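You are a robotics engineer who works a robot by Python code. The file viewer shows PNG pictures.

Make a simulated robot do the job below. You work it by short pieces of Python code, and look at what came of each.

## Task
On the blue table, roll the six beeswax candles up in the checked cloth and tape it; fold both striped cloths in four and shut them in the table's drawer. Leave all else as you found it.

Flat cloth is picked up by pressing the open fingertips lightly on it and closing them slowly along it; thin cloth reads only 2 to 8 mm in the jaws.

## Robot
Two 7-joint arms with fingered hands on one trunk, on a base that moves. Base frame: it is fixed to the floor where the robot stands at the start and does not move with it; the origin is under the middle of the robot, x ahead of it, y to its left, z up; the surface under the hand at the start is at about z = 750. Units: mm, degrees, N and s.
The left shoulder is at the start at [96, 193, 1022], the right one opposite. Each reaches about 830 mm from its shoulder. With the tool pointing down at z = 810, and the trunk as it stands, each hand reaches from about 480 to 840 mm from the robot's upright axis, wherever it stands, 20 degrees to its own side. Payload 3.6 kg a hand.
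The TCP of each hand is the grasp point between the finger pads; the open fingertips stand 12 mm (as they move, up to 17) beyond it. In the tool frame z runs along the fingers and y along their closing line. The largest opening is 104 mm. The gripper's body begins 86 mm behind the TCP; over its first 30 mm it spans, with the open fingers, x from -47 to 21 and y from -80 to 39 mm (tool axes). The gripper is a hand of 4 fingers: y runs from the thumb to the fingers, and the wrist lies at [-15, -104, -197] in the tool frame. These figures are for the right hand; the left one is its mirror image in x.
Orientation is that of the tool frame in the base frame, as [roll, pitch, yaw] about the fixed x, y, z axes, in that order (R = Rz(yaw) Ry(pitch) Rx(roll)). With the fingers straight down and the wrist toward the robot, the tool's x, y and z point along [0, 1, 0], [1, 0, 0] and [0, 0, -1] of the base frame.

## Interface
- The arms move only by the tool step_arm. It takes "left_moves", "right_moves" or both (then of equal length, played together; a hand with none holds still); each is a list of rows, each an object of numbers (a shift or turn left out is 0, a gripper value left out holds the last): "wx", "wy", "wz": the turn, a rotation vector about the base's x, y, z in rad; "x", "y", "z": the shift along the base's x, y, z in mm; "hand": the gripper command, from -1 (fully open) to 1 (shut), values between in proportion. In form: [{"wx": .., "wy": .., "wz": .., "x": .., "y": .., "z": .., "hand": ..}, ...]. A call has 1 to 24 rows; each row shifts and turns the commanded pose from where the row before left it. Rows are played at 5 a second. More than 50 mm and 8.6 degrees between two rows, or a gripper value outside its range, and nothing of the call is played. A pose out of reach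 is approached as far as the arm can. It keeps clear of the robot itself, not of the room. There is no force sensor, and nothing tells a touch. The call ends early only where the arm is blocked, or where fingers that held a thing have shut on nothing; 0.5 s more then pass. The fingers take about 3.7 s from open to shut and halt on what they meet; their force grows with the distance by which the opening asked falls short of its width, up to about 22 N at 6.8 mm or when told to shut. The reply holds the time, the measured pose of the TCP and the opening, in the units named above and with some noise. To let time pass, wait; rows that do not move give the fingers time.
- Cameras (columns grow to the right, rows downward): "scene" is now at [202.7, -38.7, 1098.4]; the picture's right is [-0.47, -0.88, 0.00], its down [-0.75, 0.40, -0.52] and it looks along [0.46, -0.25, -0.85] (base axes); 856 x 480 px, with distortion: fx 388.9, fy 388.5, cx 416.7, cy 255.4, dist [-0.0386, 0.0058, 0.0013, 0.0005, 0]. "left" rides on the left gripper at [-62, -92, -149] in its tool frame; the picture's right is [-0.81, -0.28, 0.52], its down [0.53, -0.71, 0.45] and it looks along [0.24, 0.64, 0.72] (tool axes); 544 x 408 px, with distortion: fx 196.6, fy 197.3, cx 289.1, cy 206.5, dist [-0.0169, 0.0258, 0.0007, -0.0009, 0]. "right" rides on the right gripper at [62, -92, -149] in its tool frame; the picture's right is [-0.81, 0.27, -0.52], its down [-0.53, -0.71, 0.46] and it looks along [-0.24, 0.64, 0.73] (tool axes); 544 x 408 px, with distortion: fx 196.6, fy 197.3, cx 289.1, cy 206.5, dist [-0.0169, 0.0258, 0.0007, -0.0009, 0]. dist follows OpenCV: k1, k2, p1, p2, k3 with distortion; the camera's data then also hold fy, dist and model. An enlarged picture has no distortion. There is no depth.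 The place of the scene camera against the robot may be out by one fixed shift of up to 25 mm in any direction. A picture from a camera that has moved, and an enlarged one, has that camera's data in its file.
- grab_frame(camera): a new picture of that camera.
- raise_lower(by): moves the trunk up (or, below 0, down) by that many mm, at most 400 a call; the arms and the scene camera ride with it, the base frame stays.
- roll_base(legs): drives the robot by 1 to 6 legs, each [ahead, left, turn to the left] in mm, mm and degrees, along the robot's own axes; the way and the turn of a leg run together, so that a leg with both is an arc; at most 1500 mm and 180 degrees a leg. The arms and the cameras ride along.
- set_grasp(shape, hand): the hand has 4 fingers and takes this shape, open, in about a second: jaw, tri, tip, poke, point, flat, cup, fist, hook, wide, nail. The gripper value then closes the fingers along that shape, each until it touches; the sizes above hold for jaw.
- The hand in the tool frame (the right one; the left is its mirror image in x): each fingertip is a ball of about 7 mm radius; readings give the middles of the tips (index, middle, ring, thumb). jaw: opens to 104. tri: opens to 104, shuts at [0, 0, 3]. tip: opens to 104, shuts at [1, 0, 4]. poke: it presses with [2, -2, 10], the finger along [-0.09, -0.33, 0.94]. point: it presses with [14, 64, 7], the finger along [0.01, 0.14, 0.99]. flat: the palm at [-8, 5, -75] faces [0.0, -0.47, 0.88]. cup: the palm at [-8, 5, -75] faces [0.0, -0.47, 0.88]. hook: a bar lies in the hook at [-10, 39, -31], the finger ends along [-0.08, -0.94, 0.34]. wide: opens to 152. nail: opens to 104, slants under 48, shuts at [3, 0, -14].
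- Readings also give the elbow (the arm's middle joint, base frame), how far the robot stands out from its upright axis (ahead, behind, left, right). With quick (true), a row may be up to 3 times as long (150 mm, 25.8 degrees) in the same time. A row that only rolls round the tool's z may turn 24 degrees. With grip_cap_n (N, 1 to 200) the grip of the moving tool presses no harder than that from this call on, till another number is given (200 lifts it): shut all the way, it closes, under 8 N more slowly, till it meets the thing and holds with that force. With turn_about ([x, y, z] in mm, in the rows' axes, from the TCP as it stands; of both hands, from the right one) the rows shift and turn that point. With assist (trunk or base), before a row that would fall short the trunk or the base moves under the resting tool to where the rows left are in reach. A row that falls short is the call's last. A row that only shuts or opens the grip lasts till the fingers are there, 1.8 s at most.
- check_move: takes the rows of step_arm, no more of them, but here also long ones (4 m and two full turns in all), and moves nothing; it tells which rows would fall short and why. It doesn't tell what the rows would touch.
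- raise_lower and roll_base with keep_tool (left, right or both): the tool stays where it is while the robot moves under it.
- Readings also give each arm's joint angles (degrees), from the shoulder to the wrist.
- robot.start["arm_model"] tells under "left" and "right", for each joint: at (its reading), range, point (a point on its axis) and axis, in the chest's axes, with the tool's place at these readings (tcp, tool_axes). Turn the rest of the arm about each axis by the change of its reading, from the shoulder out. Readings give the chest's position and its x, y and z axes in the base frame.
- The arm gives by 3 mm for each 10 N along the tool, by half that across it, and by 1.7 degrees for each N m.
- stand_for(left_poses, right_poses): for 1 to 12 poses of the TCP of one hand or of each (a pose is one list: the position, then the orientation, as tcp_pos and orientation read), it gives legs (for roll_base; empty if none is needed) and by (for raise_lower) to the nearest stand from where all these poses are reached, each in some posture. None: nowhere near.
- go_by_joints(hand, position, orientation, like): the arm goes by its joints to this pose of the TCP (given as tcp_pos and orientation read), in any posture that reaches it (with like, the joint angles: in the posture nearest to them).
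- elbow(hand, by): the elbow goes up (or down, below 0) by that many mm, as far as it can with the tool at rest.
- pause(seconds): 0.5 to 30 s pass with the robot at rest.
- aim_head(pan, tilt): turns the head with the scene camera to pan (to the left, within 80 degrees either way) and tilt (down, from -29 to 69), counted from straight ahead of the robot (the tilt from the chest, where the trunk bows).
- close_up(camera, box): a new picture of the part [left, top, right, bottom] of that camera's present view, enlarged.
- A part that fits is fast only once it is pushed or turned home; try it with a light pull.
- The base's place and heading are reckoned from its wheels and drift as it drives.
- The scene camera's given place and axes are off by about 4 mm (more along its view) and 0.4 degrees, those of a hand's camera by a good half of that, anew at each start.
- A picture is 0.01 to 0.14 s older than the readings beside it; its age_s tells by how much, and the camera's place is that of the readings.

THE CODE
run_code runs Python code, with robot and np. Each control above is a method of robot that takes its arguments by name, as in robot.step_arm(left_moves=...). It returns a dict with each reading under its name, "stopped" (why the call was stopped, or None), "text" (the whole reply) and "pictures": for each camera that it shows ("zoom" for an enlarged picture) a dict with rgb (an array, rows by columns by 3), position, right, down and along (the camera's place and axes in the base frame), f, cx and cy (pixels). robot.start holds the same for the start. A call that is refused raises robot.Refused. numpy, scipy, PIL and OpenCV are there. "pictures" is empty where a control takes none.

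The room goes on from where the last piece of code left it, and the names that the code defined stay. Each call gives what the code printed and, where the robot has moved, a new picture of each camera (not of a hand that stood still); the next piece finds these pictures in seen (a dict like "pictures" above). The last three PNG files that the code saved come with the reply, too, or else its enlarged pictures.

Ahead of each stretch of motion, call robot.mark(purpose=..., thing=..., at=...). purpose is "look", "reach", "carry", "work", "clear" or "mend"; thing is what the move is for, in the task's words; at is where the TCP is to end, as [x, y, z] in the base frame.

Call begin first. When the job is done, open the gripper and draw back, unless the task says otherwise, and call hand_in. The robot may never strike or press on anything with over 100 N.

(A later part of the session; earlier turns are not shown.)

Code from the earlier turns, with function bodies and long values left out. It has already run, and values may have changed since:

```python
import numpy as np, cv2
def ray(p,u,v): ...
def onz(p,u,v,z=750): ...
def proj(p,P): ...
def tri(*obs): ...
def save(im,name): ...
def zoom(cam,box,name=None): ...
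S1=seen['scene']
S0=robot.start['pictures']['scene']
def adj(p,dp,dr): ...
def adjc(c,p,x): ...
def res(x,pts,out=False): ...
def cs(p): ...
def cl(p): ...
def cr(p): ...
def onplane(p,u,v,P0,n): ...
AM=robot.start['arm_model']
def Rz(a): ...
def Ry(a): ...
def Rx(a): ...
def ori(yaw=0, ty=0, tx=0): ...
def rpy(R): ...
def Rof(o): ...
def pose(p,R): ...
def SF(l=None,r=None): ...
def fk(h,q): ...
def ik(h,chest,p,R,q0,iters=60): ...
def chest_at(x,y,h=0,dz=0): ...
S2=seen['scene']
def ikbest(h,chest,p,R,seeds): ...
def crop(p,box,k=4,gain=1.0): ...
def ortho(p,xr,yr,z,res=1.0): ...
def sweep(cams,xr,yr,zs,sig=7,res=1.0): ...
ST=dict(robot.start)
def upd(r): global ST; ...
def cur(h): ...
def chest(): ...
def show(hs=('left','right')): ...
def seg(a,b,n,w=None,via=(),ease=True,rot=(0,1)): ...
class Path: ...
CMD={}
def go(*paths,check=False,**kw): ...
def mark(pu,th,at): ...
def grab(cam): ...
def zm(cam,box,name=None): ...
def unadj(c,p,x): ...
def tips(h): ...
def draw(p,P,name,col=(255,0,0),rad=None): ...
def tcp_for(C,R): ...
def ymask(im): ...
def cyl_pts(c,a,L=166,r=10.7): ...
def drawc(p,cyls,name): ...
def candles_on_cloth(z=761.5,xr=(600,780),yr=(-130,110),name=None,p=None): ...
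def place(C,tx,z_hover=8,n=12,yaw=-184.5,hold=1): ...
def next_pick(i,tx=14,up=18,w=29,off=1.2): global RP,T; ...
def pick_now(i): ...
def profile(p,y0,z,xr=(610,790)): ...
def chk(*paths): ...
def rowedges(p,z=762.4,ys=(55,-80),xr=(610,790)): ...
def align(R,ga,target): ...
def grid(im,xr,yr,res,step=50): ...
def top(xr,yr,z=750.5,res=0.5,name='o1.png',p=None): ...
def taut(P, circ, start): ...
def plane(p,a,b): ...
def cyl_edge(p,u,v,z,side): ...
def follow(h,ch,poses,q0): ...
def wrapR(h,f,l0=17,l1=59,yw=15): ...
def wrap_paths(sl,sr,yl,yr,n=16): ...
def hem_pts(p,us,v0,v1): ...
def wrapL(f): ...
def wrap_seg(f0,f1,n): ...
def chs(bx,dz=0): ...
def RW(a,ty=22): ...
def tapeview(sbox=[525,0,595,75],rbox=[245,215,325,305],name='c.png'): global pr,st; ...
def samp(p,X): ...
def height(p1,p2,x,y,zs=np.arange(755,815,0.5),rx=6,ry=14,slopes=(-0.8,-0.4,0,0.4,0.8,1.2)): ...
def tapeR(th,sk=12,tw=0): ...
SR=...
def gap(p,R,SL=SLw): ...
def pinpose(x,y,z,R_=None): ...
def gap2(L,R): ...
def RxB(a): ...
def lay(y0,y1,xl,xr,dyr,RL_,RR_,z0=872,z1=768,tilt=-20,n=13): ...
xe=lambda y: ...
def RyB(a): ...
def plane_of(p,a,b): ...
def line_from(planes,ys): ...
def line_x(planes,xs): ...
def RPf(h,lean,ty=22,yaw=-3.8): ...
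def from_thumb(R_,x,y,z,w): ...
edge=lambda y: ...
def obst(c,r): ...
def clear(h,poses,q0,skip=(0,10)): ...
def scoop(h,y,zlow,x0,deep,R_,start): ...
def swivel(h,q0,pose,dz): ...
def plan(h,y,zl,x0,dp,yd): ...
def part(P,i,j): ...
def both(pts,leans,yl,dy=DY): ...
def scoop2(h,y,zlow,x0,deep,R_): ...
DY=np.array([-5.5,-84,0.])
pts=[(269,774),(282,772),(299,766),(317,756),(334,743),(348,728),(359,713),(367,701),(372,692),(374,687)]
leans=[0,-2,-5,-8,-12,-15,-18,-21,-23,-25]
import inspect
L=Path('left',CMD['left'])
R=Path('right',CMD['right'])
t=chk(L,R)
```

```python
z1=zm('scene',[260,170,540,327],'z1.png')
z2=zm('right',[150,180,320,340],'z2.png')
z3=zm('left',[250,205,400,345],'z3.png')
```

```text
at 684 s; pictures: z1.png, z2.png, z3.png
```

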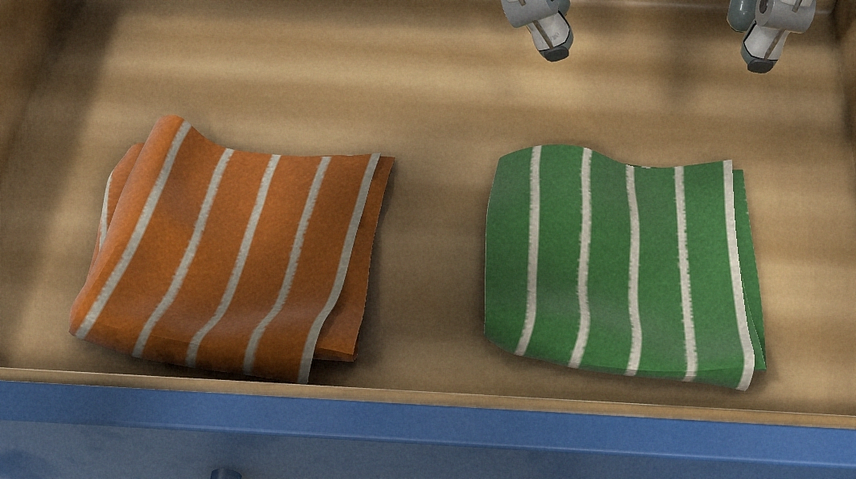

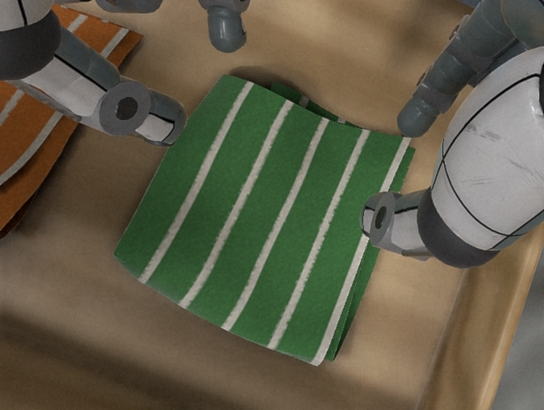

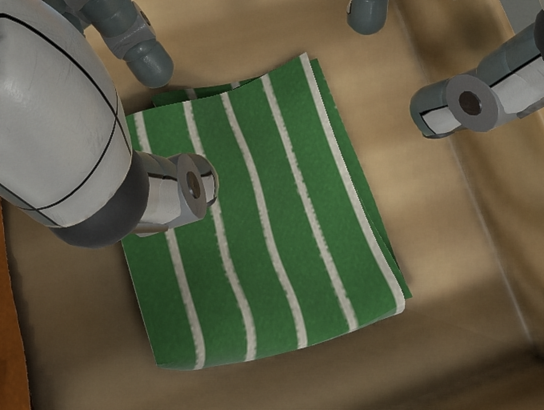

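```python
for a,b,c in [((746,389),(318,364),(402,313)),((730,160),(409,138),(304,53)),((537,146),(250,82),(139,112)),((520,354),(142,282),(198,367))]:
    try:
        print(tri((z1,)+a,(z2,)+b,(z3,)+c))
    except Exception as e:
        print('err',e); break
z4=zm('right',[10,150,200,292],'z4.png')
print(SR)
print([m for m in dir(Path) if not m.startswith('__')])
```

```text
(array([ 266.3, -312.9,  655.2]), [0.9, 1.1, 0.6])
(array([ 398. , -321. ,  650.8]), [0.9, 1.1, 1.5])
(array([ 395. , -223.4,  665.6]), [0.4, 0.9, 0.8])
(array([ 280.3, -213. ,  661.1]), [0.3, 0.7, 0.5])
[((0, 5, 4), 8), ((4, 17, -20), 10), ((6, 28, -45), 11), ((6, 30, -85), 12), ((-9, -2, -58), 8), ((-11, 33, -45), 10), ((-11, 30, -85), 12), ((-24, -4, -66), 8), ((-28, 33, -50), 10), ((-35, 28, -85), 12), ((0, -5, 4), 8), ((0, -20, -20), 11), ((0, -45, -50), 15), ((0, -65, -90), 18), ((-12, 0, -105), 35), ((-12, -40, -130), 35), ((-15, -104, -197), 62), ((62, -92, -149), 28)]
['add', 'by', 'hold', 'rows', 'sim', 'to']
at 684 s; pictures: z4.png
```

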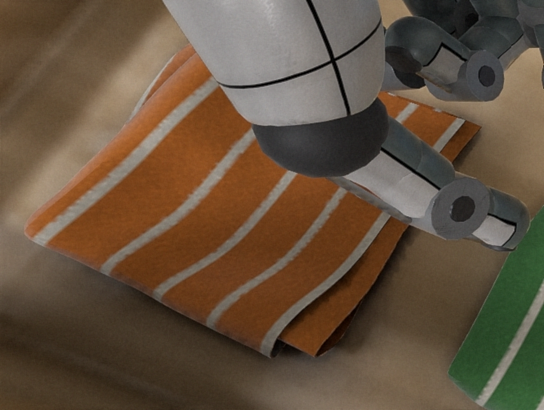

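```python
print(tri((z1,78,335),(z4,36,243)), tri((z1,303,382),(z4,270,355)))
print([k for k in ST.keys()])
DD=np.array([-0.9978,0.066,0]); BAR0=np.array([441.6,-150,684.5]); 
def barpt(y,out):  # point on the bar's axis at shut-y, drawer out by 'out'
    return np.array([441.6+0.073*(y+150),y,684.5])+out*DD
CT=np.array([-6,24+0,-16.])  # bar centre in tool frame (right hand) when it lies on the finger backs (approx.)
def push_pose(h,y,out,Rm):
    c=np.array([-8,31,-12.])*np.array([-1 if h=='left' else 1,1,1])
    return barpt(y,out)-Rm@c
qk={h:[k for k in ST if h in k and 'joint' in k][0] for h in ('left','right')}
print(qk)
cp,cR=chest()
res=[]
for h,y in (('left',-160),('right',-190)):
  for back in (80,130,180,230):
    for lean in (30,40,50):
      for ty in (0,14,25):
        Rm=RPf(h,lean,ty)
        ch=(cp+np.array([-back,0,0]),cR)
        p0,R0=CMD[h]; P=Path(h,(p0+np.array([-back,0,0]),R0))
        a=push_pose(h,y,262+25,Rm)
        P.to(a,Rm,n=8,via=[a+[0,0,110]]); P.to(push_pose(h,y,0,Rm),n=6)
        q=np.array(ST[qk[h]],float); es=[];qs=[];els=[]
        for p_,R_,_ in P.pts:
            q,e,PP=ik(h,ch,p_,R_,q,40); es.append(e); qs.append(q.copy()); els.append(PP[3])
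        qs=np.array(qs); rg=np.array(AM[h]['range'])
        mar=min((qs-rg[:,0]).min(),(rg[:,1]-qs).min())
        res.append((h,back,lean,ty,round(max(es),1),round(mar,1),qs[7].round().tolist(),qs[-1].round().tolist()))
for r in res:
    if r[4]<2: print(r)
print(AM['right']['range'])
```

```text
(array([287.6, -18.2, 665. ]), [0.2, 0.2]) (array([ 270.7, -117.5,  652.9]), [0.5, 0.5])
['stopped', 'text', 't', 'left_tcp_pos', 'left_orientation', 'left_width', 'left_shape', 'left_fingertips', 'left_joint angles', 'left_elbow', 'right_tcp_pos', 'right_orientation', 'right_width', 'right_shape', 'right_fingertips', 'right_joint angles', 'right_elbow', 'trunk travel left (down, up)', 'robot x, y, heading', 'stands out', 'chest position', 'chest axes', 'head pan, tilt', 'pictures', 'arm_model', 'stopped in leg 1', "left joints allow a turn about the tool's z of", "right joints allow a turn about the tool's z of", 'stopped in row 10 (right hand)', 'stopped in row 3 (right hand)', 'stopped in row 9 (right hand)']
{'left': 'left_joint angles', 'right': 'right_joint angles'}
('left', 80, 30, 0, np.float64(0.3), np.float64(2.3), [94.0, 32.0, -123.0, 132.0, -27.0, -105.0, 110.0], [108.0, 21.0, -110.0, 81.0, -4.0, -56.0, 109.0])
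('left', 80, 30, 14, np.float64(1.5), np.float64(2.0), [82.0, 46.0, -110.0, 133.0, -39.0, -80.0, 111.0], [101.0, 28.0, -99.0, 81.0, -14.0, -40.0, 114.0])
('left', 80, 30, 25, np.float64(0.2), np.float64(2.8), [73.0, 54.0, -99.0, 132.0, -46.0, -61.0, 119.0], [95.0, 31.0, -90.0, 78.0, -24.0, -26.0, 122.0])
('left', 80, 40, 0, np.float64(0.3), np.float64(3.1), [90.0, 30.0, -125.0, 126.0, -41.0, -107.0, 111.0], [105.0, 20.0, -112.0, 77.0, -19.0, -61.0, 119.0])
('left', 80, 40, 14, np.float64(0.4), np.float64(2.6), [78.0, 45.0, -112.0, 127.0, -54.0, -82.0, 115.0], [97.0, 27.0, -100.0, 78.0, -34.0, -44.0, 128.0])
('left', 80, 40, 25, np.float64(0.2), np.float64(3.5), [68.0, 52.0, -100.0, 126.0, -63.0, -63.0, 124.0], [90.0, 29.0, -88.0, 74.0, -52.0, -29.0, 141.0])
('left', 80, 50, 0, np.float64(0.3), np.float64(3.8), [86.0, 29.0, -126.0, 118.0, -53.0, -109.0, 112.0], [100.0, 17.0, -113.0, 71.0, -33.0, -65.0, 128.0])
('left', 80, 50, 14, np.float64(0.2), np.float64(3.5), [75.0, 42.0, -112.0, 120.0, -67.0, -84.0, 119.0], [93.0, 24.0, -101.0, 71.0, -52.0, -49.0, 140.0])
('left', 80, 50, 25, np.float64(0.2), np.float64(4.5), [65.0, 49.0, -100.0, 118.0, -78.0, -66.0, 131.0], [88.0, 26.0, -91.0, 67.0, -74.0, -37.0, 158.0])
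('left', 130, 30, 0, np.float64(0.1), np.float64(9.8), [96.0, 34.0, -116.0, 127.0, -23.0, -95.0, 108.0], [107.0, 16.0, -106.0, 65.0, -3.0, -46.0, 106.0])
('left', 130, 30, 14, np.float64(0.3), np.float64(9.4), [85.0, 46.0, -104.0, 128.0, -33.0, -73.0, 111.0], [102.0, 22.0, -96.0, 65.0, -12.0, -30.0, 112.0])
('left', 130, 30, 25, np.float64(0.5), np.float64(10.6), [74.0, 53.0, -92.0, 126.0, -40.0, -54.0, 117.0], [95.0, 24.0, -85.0, 62.0, -24.0, -15.0, 120.0])
('left', 130, 40, 0, np.float64(0.4), np.float64(9.7), [91.0, 33.0, -118.0, 122.0, -37.0, -97.0, 110.0], [103.0, 14.0, -107.0, 62.0, -21.0, -50.0, 119.0])
('left', 130, 40, 14, np.float64(0.3), np.float64(9.6), [80.0, 45.0, -105.0, 122.0, -49.0, -74.0, 115.0], [97.0, 20.0, -95.0, 62.0, -38.0, -33.0, 130.0])
('left', 130, 40, 25, np.float64(0.4), np.float64(10.6), [69.0, 51.0, -92.0, 120.0, -58.0, -55.0, 124.0], [88.0, 21.0, -78.0, 57.0, -68.0, -18.0, 151.0])
('left', 130, 50, 0, np.float64(0.4), np.float64(10.2), [87.0, 31.0, -119.0, 114.0, -50.0, -99.0, 113.0], [99.0, 11.0, -109.0, 54.0, -36.0, -54.0, 132.0])
('left', 130, 50, 14, np.float64(0.5), np.float64(10.2), [76.0, 43.0, -105.0, 115.0, -63.0, -76.0, 121.0], [94.0, 17.0, -97.0, 53.0, -59.0, -40.0, 148.0])
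('left', 180, 30, 0, np.float64(0.3), np.float64(18.5), [96.0, 35.0, -110.0, 120.0, -19.0, -86.0, 106.0], [105.0, 7.0, -102.0, 42.0, -1.0, -32.0, 102.0])
('left', 180, 30, 14, np.float64(0.4), np.float64(18.3), [86.0, 45.0, -98.0, 121.0, -27.0, -65.0, 109.0], [101.0, 12.0, -92.0, 42.0, -12.0, -17.0, 110.0])
('left', 180, 30, 25, np.float64(0.2), np.float64(19.3), [75.0, 50.0, -85.0, 119.0, -33.0, -47.0, 114.0], [95.0, 11.0, -72.0, 35.0, -28.0, 0.0, 113.0])
('left', 180, 40, 0, np.float64(0.4), np.float64(17.8), [92.0, 34.0, -112.0, 115.0, -34.0, -88.0, 110.0], [101.0, 5.0, -103.0, 38.0, -25.0, -35.0, 122.0])
('left', 180, 40, 14, np.float64(0.4), np.float64(17.9), [80.0, 44.0, -98.0, 116.0, -45.0, -66.0, 115.0], [96.0, 9.0, -86.0, 37.0, -56.0, -20.0, 144.0])
('left', 180, 50, 0, np.float64(0.4), np.float64(16.7), [87.0, 32.0, -112.0, 109.0, -47.0, -90.0, 114.0], [96.0, -4.0, -107.0, 19.0, -47.0, -37.0, 148.0])
('right', 80, 30, 0, np.float64(0.4), np.float64(2.0), [122.0, -16.0, -142.0, 119.0, 28.0, -113.0, 158.0], [126.0, -6.0, -145.0, 72.0, 23.0, -60.0, 137.0])
('right', 80, 30, 14, np.float64(0.4), np.float64(3.7), [107.0, 7.0, -133.0, 124.0, -10.0, -111.0, 139.0], [118.0, 10.0, -128.0, 77.0, -1.0, -55.0, 138.0])
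('right', 80, 30, 25, np.float64(0.5), np.float64(6.1), [100.0, 19.0, -130.0, 125.0, -27.0, -100.0, 136.0], [113.0, 17.0, -122.0, 77.0, -16.0, -46.0, 146.0])
('right', 80, 40, 14, np.float64(0.4), np.float64(2.3), [95.0, 12.0, -129.0, 118.0, -30.0, -113.0, 126.0], [108.0, 12.0, -120.0, 73.0, -17.0, -60.0, 137.0])
('right', 80, 40, 25, np.float64(0.3), np.float64(6.1), [96.0, 17.0, -133.0, 119.0, -38.0, -104.0, 134.0], [109.0, 14.0, -124.0, 73.0, -28.0, -54.0, 154.0])
('right', 80, 50, 14, np.float64(0.3), np.float64(2.1), [89.0, 12.0, -129.0, 111.0, -44.0, -113.0, 122.0], [102.0, 9.0, -119.0, 66.0, -31.0, -65.0, 141.0])
('right', 80, 50, 25, np.float64(0.3), np.float64(6.9), [93.0, 15.0, -135.0, 112.0, -49.0, -107.0, 133.0], [105.0, 11.0, -126.0, 65.0, -39.0, -61.0, 159.0])
('right', 130, 30, 0, np.float64(0.3), np.float64(5.5), [114.0, -0.0, -132.0, 114.0, 11.0, -110.0, 137.0], [116.0, -2.0, -129.0, 55.0, 16.0, -52.0, 121.0])
('right', 130, 30, 14, np.float64(0.3), np.float64(14.1), [109.0, 12.0, -129.0, 119.0, -10.0, -101.0, 136.0], [114.0, 7.0, -124.0, 61.0, -0.0, -43.0, 134.0])
('right', 130, 30, 25, np.float64(0.4), np.float64(13.1), [102.0, 23.0, -124.0, 120.0, -25.0, -89.0, 135.0], [110.0, 12.0, -116.0, 61.0, -17.0, -35.0, 145.0])
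('right', 130, 40, 14, np.float64(0.4), np.float64(8.1), [104.0, 10.0, -133.0, 114.0, -20.0, -107.0, 135.0], [110.0, 4.0, -127.0, 56.0, -14.0, -50.0, 144.0])
('right', 130, 40, 25, np.float64(0.3), np.float64(12.8), [98.0, 21.0, -127.0, 115.0, -37.0, -93.0, 135.0], [106.0, 10.0, -119.0, 56.0, -33.0, -42.0, 157.0])
('right', 130, 50, 0, np.float64(0.4), np.float64(2.1), [87.0, 9.0, -119.0, 102.0, -37.0, -113.0, 112.0], [97.0, -3.0, -110.0, 40.0, -26.0, -59.0, 128.0])
('right', 130, 50, 14, np.float64(0.4), np.float64(3.7), [100.0, 8.0, -136.0, 107.0, -30.0, -111.0, 134.0], [105.0, 0.0, -130.0, 47.0, -24.0, -56.0, 153.0])
('right', 130, 50, 25, np.float64(0.3), np.float64(5.6), [94.0, 19.0, -129.0, 108.0, -47.0, -97.0, 134.0], [102.0, 5.0, -123.0, 46.0, -44.0, -49.0, 166.0])
('right', 180, 30, 0, np.float64(0.4), np.float64(10.7), [115.0, 3.0, -129.0, 108.0, 9.0, -100.0, 132.0], [107.0, -12.0, -126.0, 21.0, 22.0, -34.0, 108.0])
('right', 180, 30, 14, np.float64(0.5), np.float64(21.2), [109.0, 15.0, -125.0, 113.0, -9.0, -91.0, 133.0], [109.0, -2.0, -120.0, 35.0, 1.0, -28.0, 129.0])
('right', 180, 30, 25, np.float64(0.5), np.float64(21.1), [102.0, 25.0, -119.0, 114.0, -23.0, -79.0, 133.0], [105.0, 3.0, -109.0, 34.0, -25.0, -18.0, 149.0])
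('right', 180, 40, 14, np.float64(0.4), np.float64(17.5), [105.0, 13.0, -128.0, 108.0, -20.0, -97.0, 134.0], [104.0, -5.0, -123.0, 27.0, -19.0, -32.0, 148.0])
('right', 180, 40, 25, np.float64(0.4), np.float64(2.0), [98.0, 23.0, -121.0, 109.0, -35.0, -83.0, 135.0], [98.0, -1.0, -101.0, 24.0, -60.0, -24.0, 170.0])
[[-66.0, 170.0], [-23.0, 147.0], [-147.0, 147.0], [2.0, 144.0], [-164.0, 164.0], [-115.0, 115.0], [-172.0, 172.0]]
at 684 s; pictures: none, as the robot has not moved
```

```python
def push_pose(h,y,out,Rm):
    c=np.array([4,30,-14.])*np.array([-1 if h=='left' else 1,1,1])
    return barpt(y,out)-Rm@c
RP=RPf('left',30,14,yaw=-1)
A=push_pose('left',-160,262+20,RP); print(A, push_pose('left',-160,0,RP))
mark('reach','drawer handle',A)
r=upd(robot.roll_base(legs=[[-140,0,0]])); show(); print(r['text'][:300])
CMD['left']=cur('left'); CMD['right']=cur('right')
```

```text
[ 140.8 -140.6  656.9] [ 422.2 -159.2  656.9]
t 685.8 stopped None base [-338.5, -194.2, -0.6] chest [-257.3, -197.0, 1034.8]
  left [236.6, -225.4, 771.4] [-151.5, 27.2, 99.9] w 29.2 q [113.9, 28.9, -82.0, 87.3, 80.7, -62.9, 69.7] el [43.0, 118.0, 963.0]
  right [229.9, -309.6, 770.7] [-154.0, -12.5, 79.9] w 26.9 q [131.3, 40.4, -103.4, 92.8, 88.8, -63.3, 63.8] el [11.0, -573.0, 1036.0]
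t: 685.8
left_tcp_pos: [236.6, -225.4, 771.4]
left_orientation: [-151.5, 27.2, 99.9]
left_width: 29.2
left_shape: tip
left_fingertips: [[-0.5, 20.6, 3.4], [9.1, -3.5, -47.0], [25.1, -7.0, -56.6], [-0.3, -22.5, 3.5]]
left_joint angles: [113.9, 28.9, -82.0, 87.3, 80.7, -62.9, 69.7]
left_elbow: [43.0,
at 686 s; pictures: scene, right, left
```

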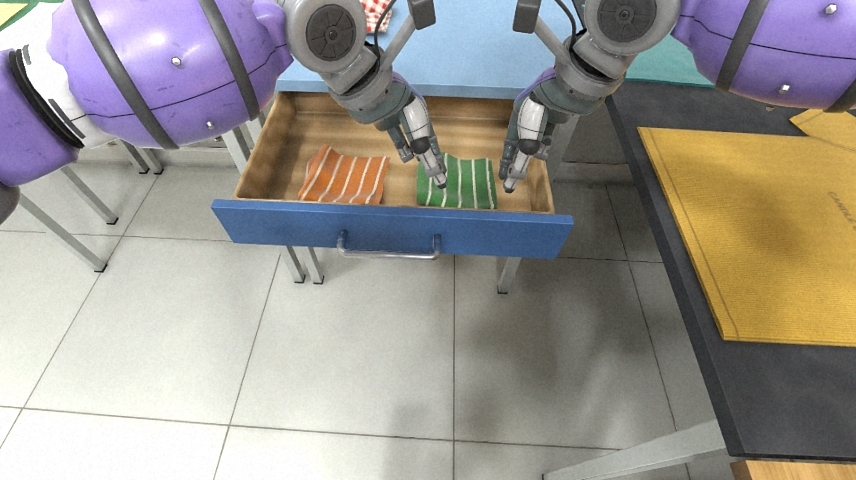

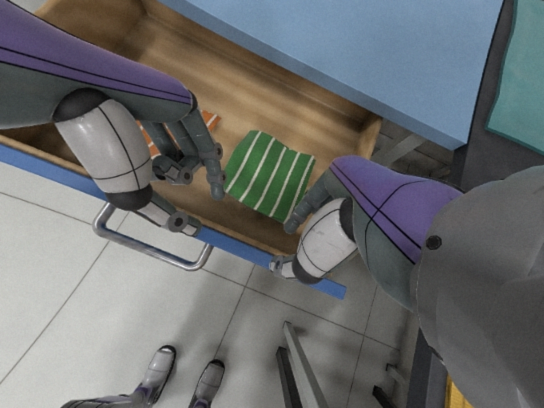

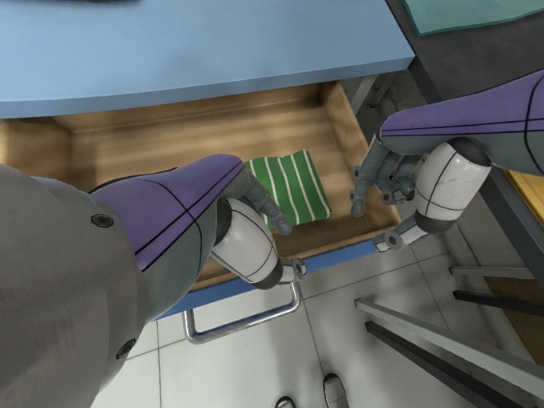

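```python
z1=zm('scene',[320,205,460,284],'z1.png')
z2=zm('right',[80,180,230,292],'z2.png')
z3=zm('left',[170,255,320,367],'z3.png')
```

```text
at 686 s; pictures: z1.png, z2.png, z3.png
```

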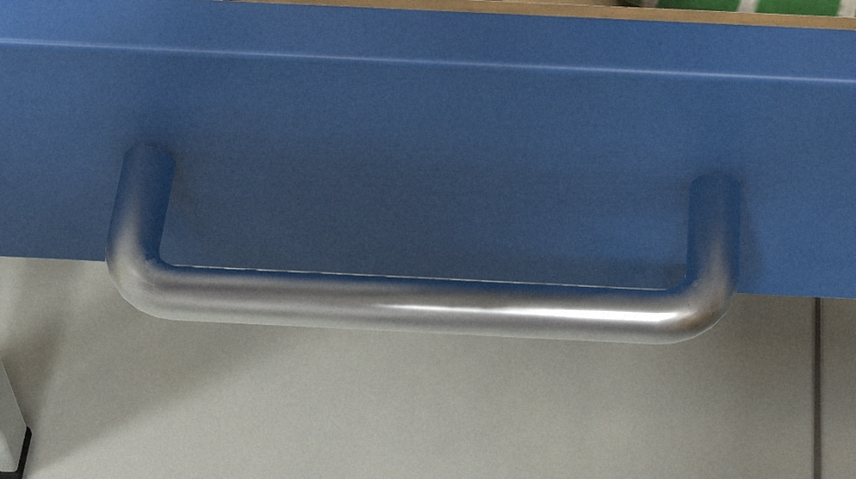

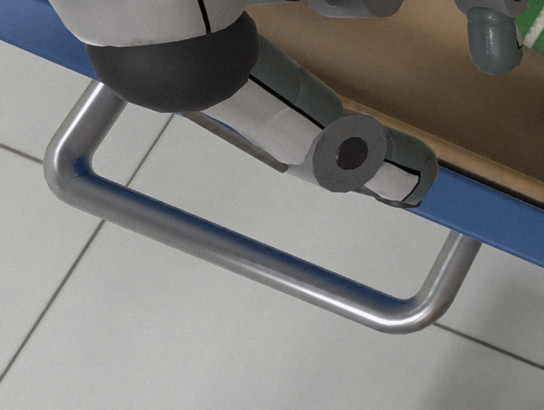

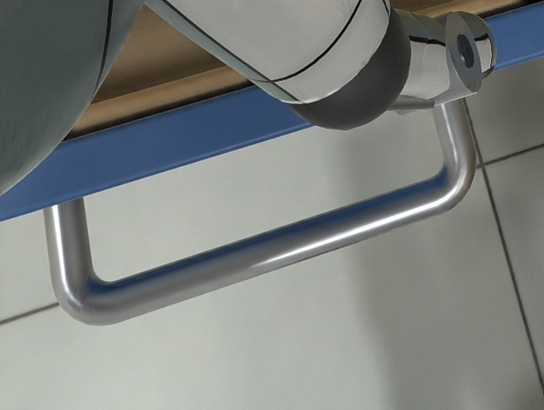

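```python
cL=tri((z1,130,290),(z2,57,177),(z3,80,312)); cR_=tri((z1,713,320),(z2,413,325),(z3,464,190))
print(cL,cR_)
print('expected',barpt(-111,262),barpt(-240,262))
L=Path('left',CMD['left']); R=Path('right',CMD['right'])
L.to(A,RP,n=9,w=0,via=[[150,-175,790],[128,-141,720]])
E=push_pose('left',-160,0,RP)
L2=Path('left',L.a); L2.to(E+np.array([8,-0.5,0]),n=14)
print(np.array([p for p,_,_ in L.pts]).round(), [w for _,_,w in L.pts])
print(clear('left',[(p,R_) for p,R_,_ in L.pts],ST['left_joint angles'],skip=()))
LL=Path('left',CMD['left']); LL.pts=L.pts+L2.pts; R.hold(len(LL.pts))
print(gap2(LL,R)); chk(LL)
```

```text
(array([178.1, -92.9, 680.4]), [0.5, 1.1, 1.4]) (array([ 168.7, -221.3,  682.1]), [1.8, 0.4, 1.5])
expected [183.  -93.7 684.5] [ 173.6 -222.7  684.5]
[[ 225. -219.  773.]
 [ 208. -208.  774.]
 [ 186. -193.  771.]
 [ 165. -177.  760.]
 [ 149. -162.  741.]
 [ 140. -150.  716.]
 [ 137. -144.  691.]
 [ 139. -141.  670.]
 [ 141. -141.  657.]] [0, 0, 0, 0, 0, 0, 0, 0, 0]
{'worst': (-6.0, 8, 10, 5), 'err': np.float64(0.1), 'qmin': array([  86.,   33., -103.,   97.,  -31.,  -73.,   77.]), 'qmax': array([115.,  50., -84., 133.,  72., -61., 113.])}
30.7
every row is in reach
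left fingertips at the last pose, as now bent (base frame): [[450.0, -161.0, 664.0], [406.0, -139.0, 693.0], [400.0, -121.0, 695.0], [412.0, -160.0, 643.0]]
at 686 s; pictures: scene
```

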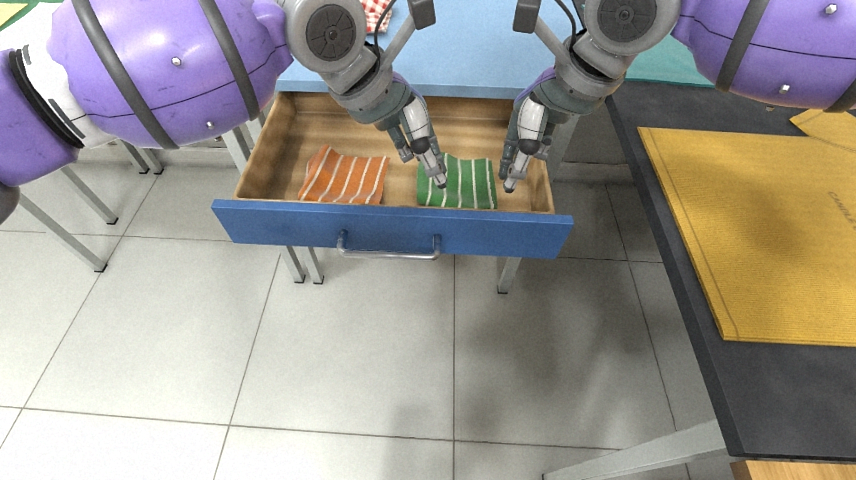

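```python
sh=np.array([-5,1,-2.])
L=Path('left',CMD['left'])
L.to(A+sh,RP,n=9,w=0,via=[[140,-175,792],[120,-140,720]])
mark('reach','drawer handle',A+sh)
ok=go(L,grip_cap_n=200); show()
if ok:
    pl=grab('left'); ps=grab('scene')
```

```text
t 688.0 stopped None base [-339.0, -194.2, -0.6] chest [-257.4, -197.0, 1034.5]
  left [134.6, -139.7, 654.3] [149.3, 12.1, 82.1] w 0.0 q [84.5, 46.0, -102.7, 125.3, -31.7, -73.3, 112.2] el [-66.0, 198.0, 858.0]
  right [229.6, -309.6, 770.3] [-154.0, -12.5, 79.9] w 26.9 q [131.3, 40.4, -103.4, 92.8, 88.8, -63.3, 63.8] el [11.0, -573.0, 1036.0]
at 688 s; pictures: scene, left
```

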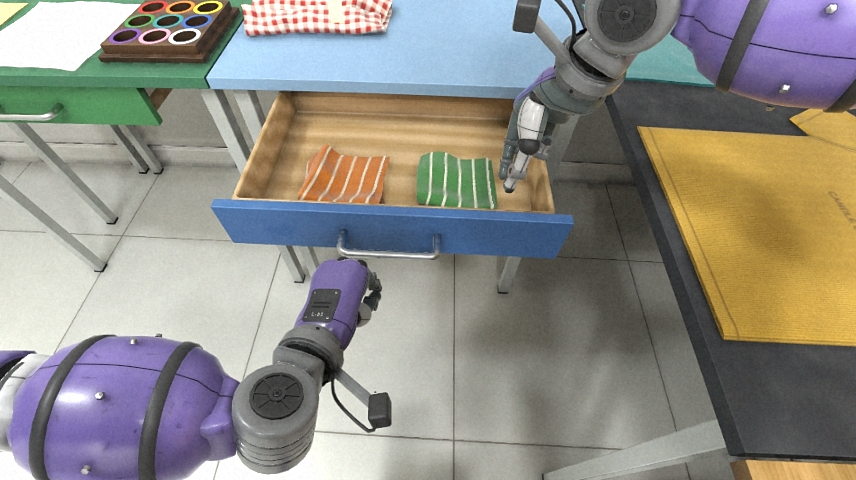

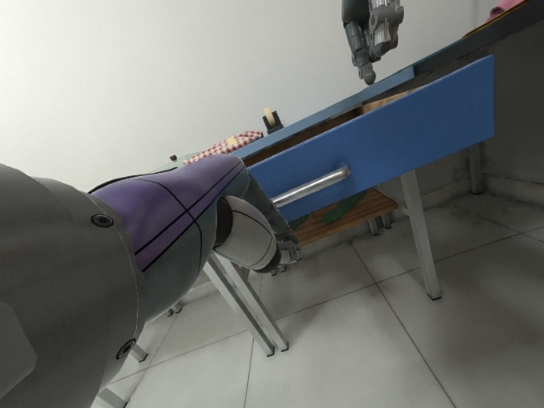

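```python
E2=E+sh+np.array([6,-0.4,0])
L=Path('left',CMD['left']); L.to(E2,n=16)
print(np.array([p for p,_,_ in L.pts])[:,0].round())
mark('work','drawer',E2)
ok=go(L); show(); print('cmd',E2)
```

```text
[145. 158. 173. 191. 212. 233. 256. 279. 303. 326. 347. 367. 386. 401. 414. 423.]
t 691.7 stopped None base [-339.0, -194.2, -0.7] chest [-258.9, -196.8, 1034.6]
  left [418.8, -157.9, 657.8] [148.3, 12.0, 82.0] w 0.0 q [100.4, 20.2, -94.4, 60.8, -14.4, -30.5, 113.8] el [32.0, 73.0, 886.0]
  right [228.5, -309.4, 771.1] [-154.1, -12.6, 79.9] w 26.9 q [131.3, 40.4, -103.4, 92.8, 88.8, -63.3, 63.8] el [11.0, -573.0, 1036.0]
cmd [ 423.2 -158.6  654.9]
at 692 s; pictures: scene, left
```

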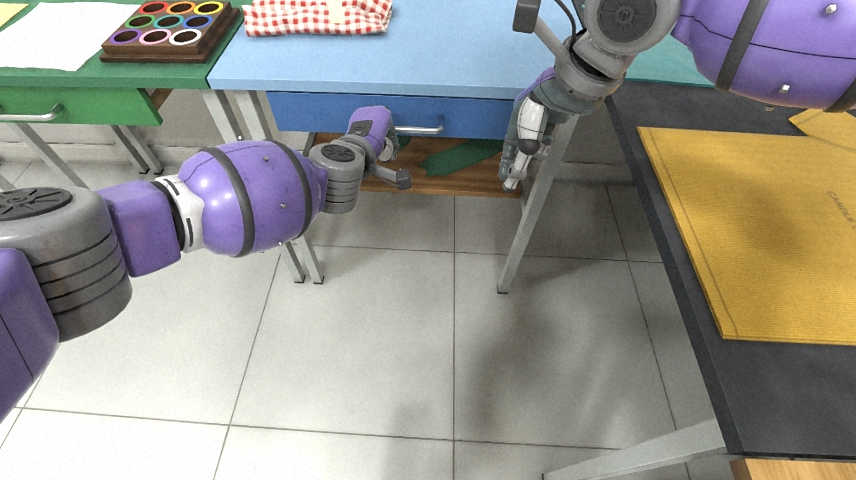

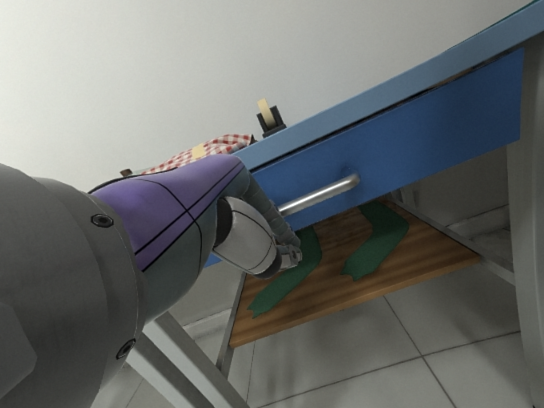

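```python
z1=zm('scene',[380,75,520,154],'z1.png')
z3=zm('left',[265,110,415,222],'z3.png')
z2=zm('right',[200,0,500,225],'z2.png')
```

```text
at 692 s; pictures: z1.png, z3.png, z2.png
```

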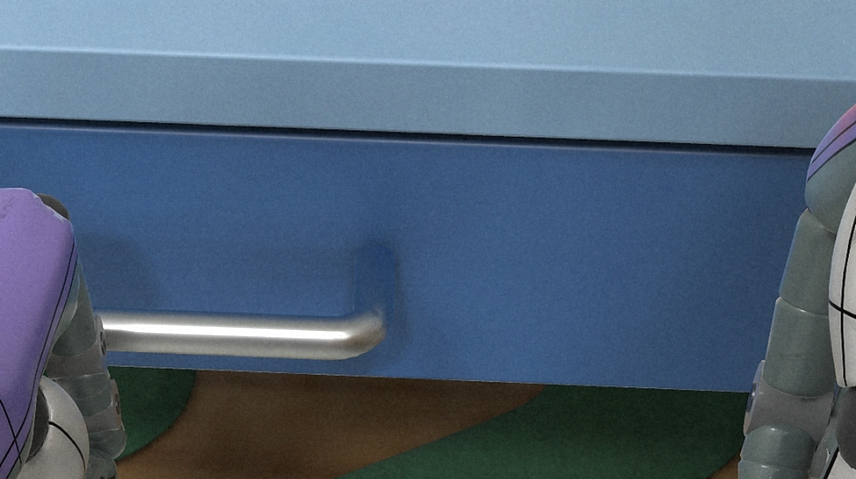

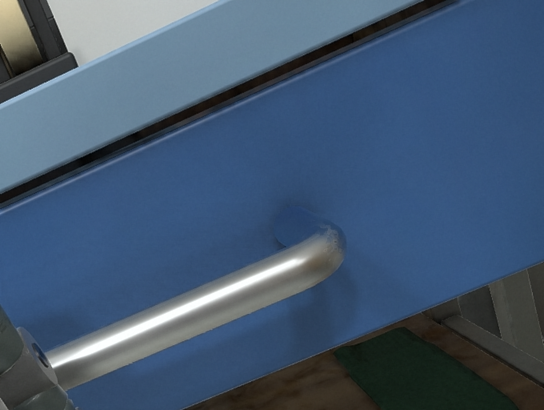

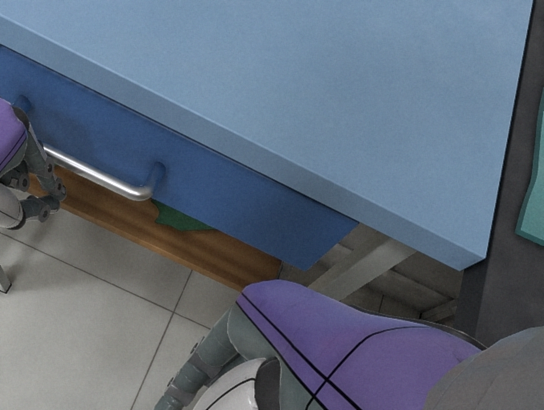

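```python
c=tri((z1,368,338),(z3,332,250),(z2,144,195)); print(c)
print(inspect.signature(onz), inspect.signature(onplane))
print('edge scene',onz(z1,0,47,750),onz(z1,800,78,750))
print('edge right',onz(z2,0,15,750),onz(z2,486,258,750))
print('root',tri((z1,376,262),(z3,297,226),(z2,158,168)))
print('old edge at -240',edge(-240),'old bar',barpt(-240,0))
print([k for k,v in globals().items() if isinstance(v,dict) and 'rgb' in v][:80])
import glob; print(sorted(glob.glob('*.png'))[:100])
```

```text
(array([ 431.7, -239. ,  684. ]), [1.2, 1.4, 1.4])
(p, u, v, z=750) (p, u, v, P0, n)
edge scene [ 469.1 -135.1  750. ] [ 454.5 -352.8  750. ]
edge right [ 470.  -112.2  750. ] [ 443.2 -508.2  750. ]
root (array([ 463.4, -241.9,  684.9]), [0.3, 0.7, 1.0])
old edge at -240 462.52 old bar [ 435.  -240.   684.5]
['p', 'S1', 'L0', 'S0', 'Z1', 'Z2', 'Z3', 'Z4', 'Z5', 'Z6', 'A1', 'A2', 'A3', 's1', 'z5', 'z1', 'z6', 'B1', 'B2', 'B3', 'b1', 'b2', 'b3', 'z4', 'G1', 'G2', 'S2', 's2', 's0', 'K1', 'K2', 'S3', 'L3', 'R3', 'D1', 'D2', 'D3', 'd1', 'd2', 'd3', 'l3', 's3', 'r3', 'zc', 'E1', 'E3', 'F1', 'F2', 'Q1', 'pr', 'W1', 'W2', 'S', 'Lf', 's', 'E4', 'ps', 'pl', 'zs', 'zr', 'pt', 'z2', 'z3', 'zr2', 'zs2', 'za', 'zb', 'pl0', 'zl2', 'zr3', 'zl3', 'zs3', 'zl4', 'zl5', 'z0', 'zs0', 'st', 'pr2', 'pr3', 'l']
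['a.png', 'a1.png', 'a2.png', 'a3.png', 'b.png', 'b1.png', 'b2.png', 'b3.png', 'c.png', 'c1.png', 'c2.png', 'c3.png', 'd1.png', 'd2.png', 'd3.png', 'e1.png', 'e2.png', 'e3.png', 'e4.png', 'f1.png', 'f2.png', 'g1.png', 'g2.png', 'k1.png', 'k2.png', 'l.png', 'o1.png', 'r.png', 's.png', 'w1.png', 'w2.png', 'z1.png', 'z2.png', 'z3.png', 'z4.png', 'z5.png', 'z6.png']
at 692 s; pictures: none, as the robot has not moved
```

```python
L=Path('left',CMD['left']); E3p=CMD['left'][0]-7*DD; L.to(E3p,n=3)
mark('work','drawer',E3p)
ok=go(L); show(); print('cmd',E3p)
y1=zm('scene',[380,75,520,154],'z1.png')
y3=zm('left',[265,110,415,222],'z3.png')
y2=zm('right',[200,0,500,225],'z2.png')
```

```text
t 692.8 stopped None base [-336.7, -196.7, -0.2] chest [-259.3, -196.8, 1034.7]
  left [425.8, -158.5, 658.9] [148.1, 12.0, 82.1] w 0.0 q [100.4, 18.9, -93.9, 58.1, -14.7, -29.1, 113.8] el [33.0, 66.0, 886.0]
  right [228.3, -309.4, 771.4] [-154.1, -12.6, 79.9] w 26.9 q [131.3, 40.4, -103.4, 92.8, 88.8, -63.3, 63.8] el [11.0, -573.0, 1036.0]
cmd [ 430.2 -159.   654.9]
at 693 s; pictures: scene, left, z1.png, z3.png, z2.png
```

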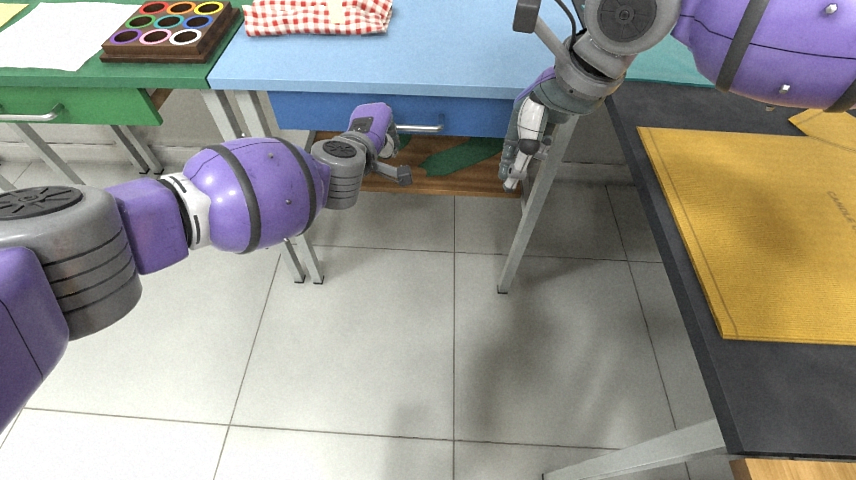

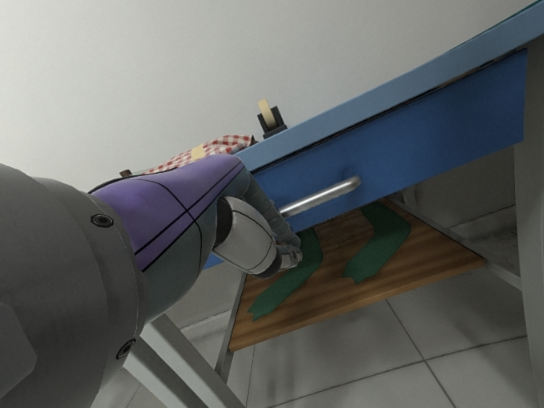

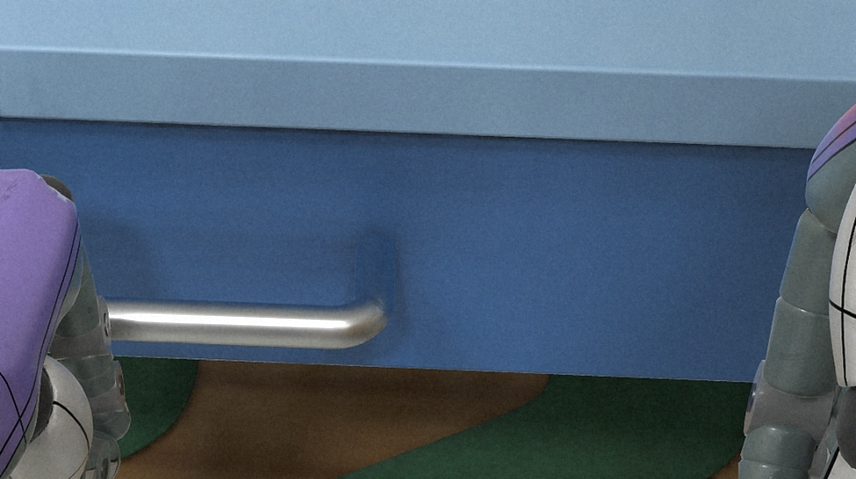

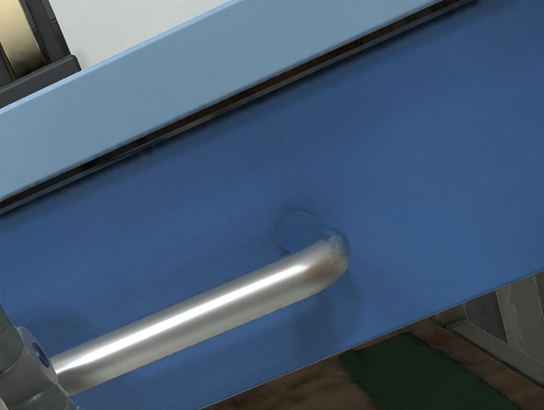

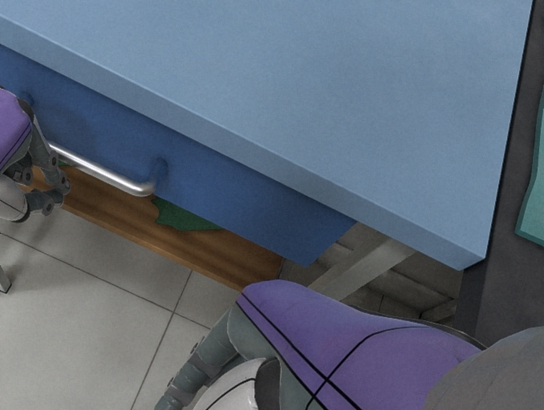

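```python
print(tri((y1,370,327),(y3,335,256),(y2,146,190)))
print('root',tri((y1,378,251),(y3,300,232),(y2,160,164)))
print('edge scene',onz(y1,0,47,750),onz(y1,800,78,750))
print('bottom edge now',onz(y1,200,360,642),onz(y1,700,380,642),' before',onz(z1,200,370,642),onz(z1,700,390,642))
from PIL import Image
names=['D1','D2','D3','d1','d2','d3','S3','s3','S2','S1','S0','st']
for n in names:
    v=globals()[n]; print(n,v['rgb'].shape,np.round(v['position']),np.round(v['along'],2),round(float(v['f'])))
ims=[Image.fromarray(np.asarray(globals()[n]['rgb']).astype('uint8')).resize((428,240)) for n in names]
W=Image.new('RGB',(428*3,240*4))
for i,im in enumerate(ims): W.paste(im,((i%3)*428,(i//3)*240))
W.save('w1.png')
```

```text
(array([ 437. , -239.2,  684.1]), [1.2, 1.4, 1.1])
root (array([ 468.6, -242.3,  684.9]), [0.5, 0.8, 1.0])
edge scene [ 469.3 -134.9  750. ] [ 454.7 -352.8  750. ]
bottom edge now [ 473.6 -189.2  642. ] [ 463.8 -345.5  642. ]  before [ 468.7 -189.3  642. ] [ 458.9 -345.   642. ]
D1 (479, 856, 3) [ 511.  -15. 1113.] [ 0.6  0.1 -0.8] 952
D2 (410, 544, 3) [ 775.  -50. 1010.] [ 0.6  0.2 -0.7] 448
D3 (410, 544, 3) [ 660. -321. 1033.] [ 0.6 -0.2 -0.7] 433
d1 (479, 856, 3) [ 509.  -22. 1103.] [ 0.6  0.1 -0.8] 952
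d2 (410, 544, 3) [ 774.  -49. 1011.] [ 0.6  0.2 -0.7] 448
d3 (410, 544, 3) [ 661. -322. 1031.] [ 0.6 -0.2 -0.7] 433
S3 (480, 856, 3) [ 511.  -15. 1113.] [ 0.6  0.1 -0.8] 389
s3 (480, 856, 3) [ 509.  -22. 1103.] [ 0.6  0.1 -0.8] 389
S2 (480, 856, 3) [ 195.  -11. 1085.] [ 0.4 -0.1 -0.9] 389
S1 (480, 856, 3) [ 234.  -18. 1129.] [ 0.8 -0.1 -0.6] 389
S0 (480, 856, 3) [ 203.  -39. 1098.] [ 0.5 -0.2 -0.8] 389
st (479, 856, 3) [ 426.  -10. 1112.] [ 0.6 -0.  -0.8] 1424
at 693 s; pictures: w1.png
```

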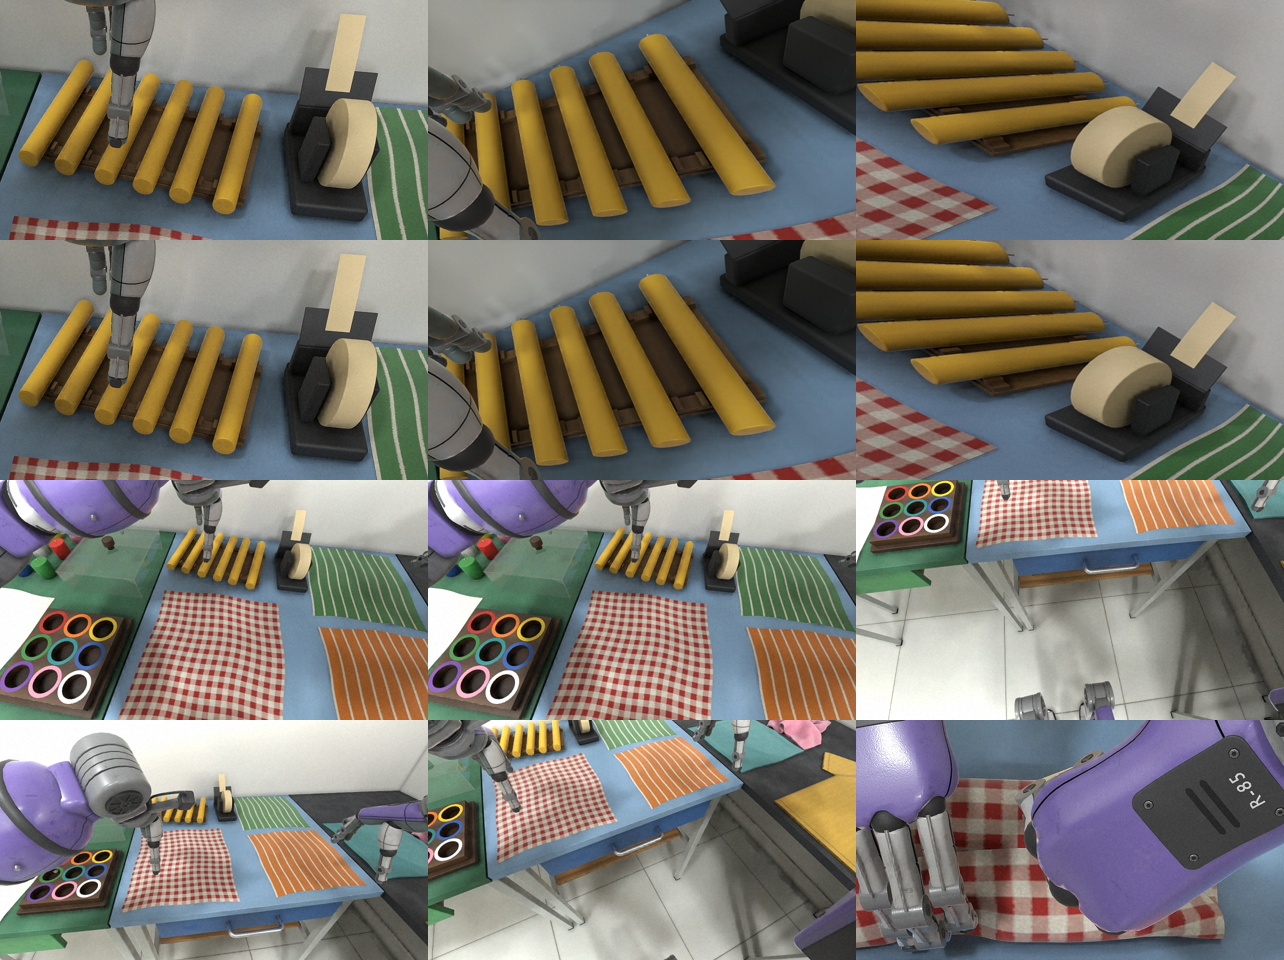

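```python
import cv2
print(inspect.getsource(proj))
def overlay(P,box,k=5):
    x0,y0,x1,y1=box
    im=cv2.resize(np.asarray(P['rgb']).astype('uint8')[y0:y1,x0:x1],None,fx=k,fy=k,interpolation=cv2.INTER_CUBIC).copy()
    def d(X,col):
        u,v=proj(P,np.array(X,float))[:2]; cv2.circle(im,(int((u-x0+0.5)*k),int((v-y0+0.5)*k)),2,col,-1)
    for y in np.linspace(-100,-380,15):
        d([473.6+(y+189.2)*0.0627,y,642],(255,0,0))
        d([469.3+(y+134.9)*0.067,y,750],(255,255,0))
    for y in np.linspace(-112,-239,6): d([437+(y+239.2)*0.07,y,684.1],(255,0,255))
    return im
a=overlay(S2,(430,100,730,200),4); b=overlay(S1,(420,340,720,440),4); c_=overlay(S0,(320,170,620,290),4)
Image.fromarray(np.vstack([a,b,c_])).save('w1.png')
```

```text
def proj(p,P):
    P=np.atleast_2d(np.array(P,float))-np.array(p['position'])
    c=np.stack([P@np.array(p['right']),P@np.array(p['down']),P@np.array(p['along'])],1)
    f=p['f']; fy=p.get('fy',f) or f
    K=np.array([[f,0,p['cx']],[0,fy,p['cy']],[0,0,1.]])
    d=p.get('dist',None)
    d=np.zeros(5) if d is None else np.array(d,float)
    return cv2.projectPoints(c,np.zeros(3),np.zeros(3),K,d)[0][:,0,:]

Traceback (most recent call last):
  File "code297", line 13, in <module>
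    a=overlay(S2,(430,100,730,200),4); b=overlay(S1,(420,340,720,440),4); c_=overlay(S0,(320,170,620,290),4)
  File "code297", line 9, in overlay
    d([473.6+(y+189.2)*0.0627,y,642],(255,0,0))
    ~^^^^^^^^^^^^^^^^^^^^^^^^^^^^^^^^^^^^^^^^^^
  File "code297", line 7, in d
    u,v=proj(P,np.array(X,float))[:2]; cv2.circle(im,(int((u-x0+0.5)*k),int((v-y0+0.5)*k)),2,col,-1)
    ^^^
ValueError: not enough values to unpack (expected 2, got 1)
at 693 s; pictures: none, as the robot has not moved
```

```python
def overlay(P,box,k=5):
    x0,y0,x1,y1=box
    im=cv2.resize(np.asarray(P['rgb']).astype('uint8')[y0:y1,x0:x1],None,fx=k,fy=k,interpolation=cv2.INTER_CUBIC).copy()
    def d(X,col):
        u,v=proj(P,np.array(X,float))[0]; cv2.circle(im,(int((u-x0+0.5)*k),int((v-y0+0.5)*k)),2,col,-1)
    for y in np.linspace(-100,-380,15):
        d([473.6+(y+189.2)*0.0627,y,642],(255,0,0))
        d([469.3+(y+134.9)*0.067,y,750],(255,255,0))
    for y in np.linspace(-112,-239,6): d([437+(y+239.2)*0.07,y,684.1],(255,0,255))
    return im
a=overlay(S2,(430,100,730,200),4); b=overlay(S1,(420,340,720,440),4); c_=overlay(S0,(320,170,620,290),4)
Image.fromarray(np.vstack([a,b,c_])).save('w1.png')
```

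```text
at 693 s; pictures: w1.png
```

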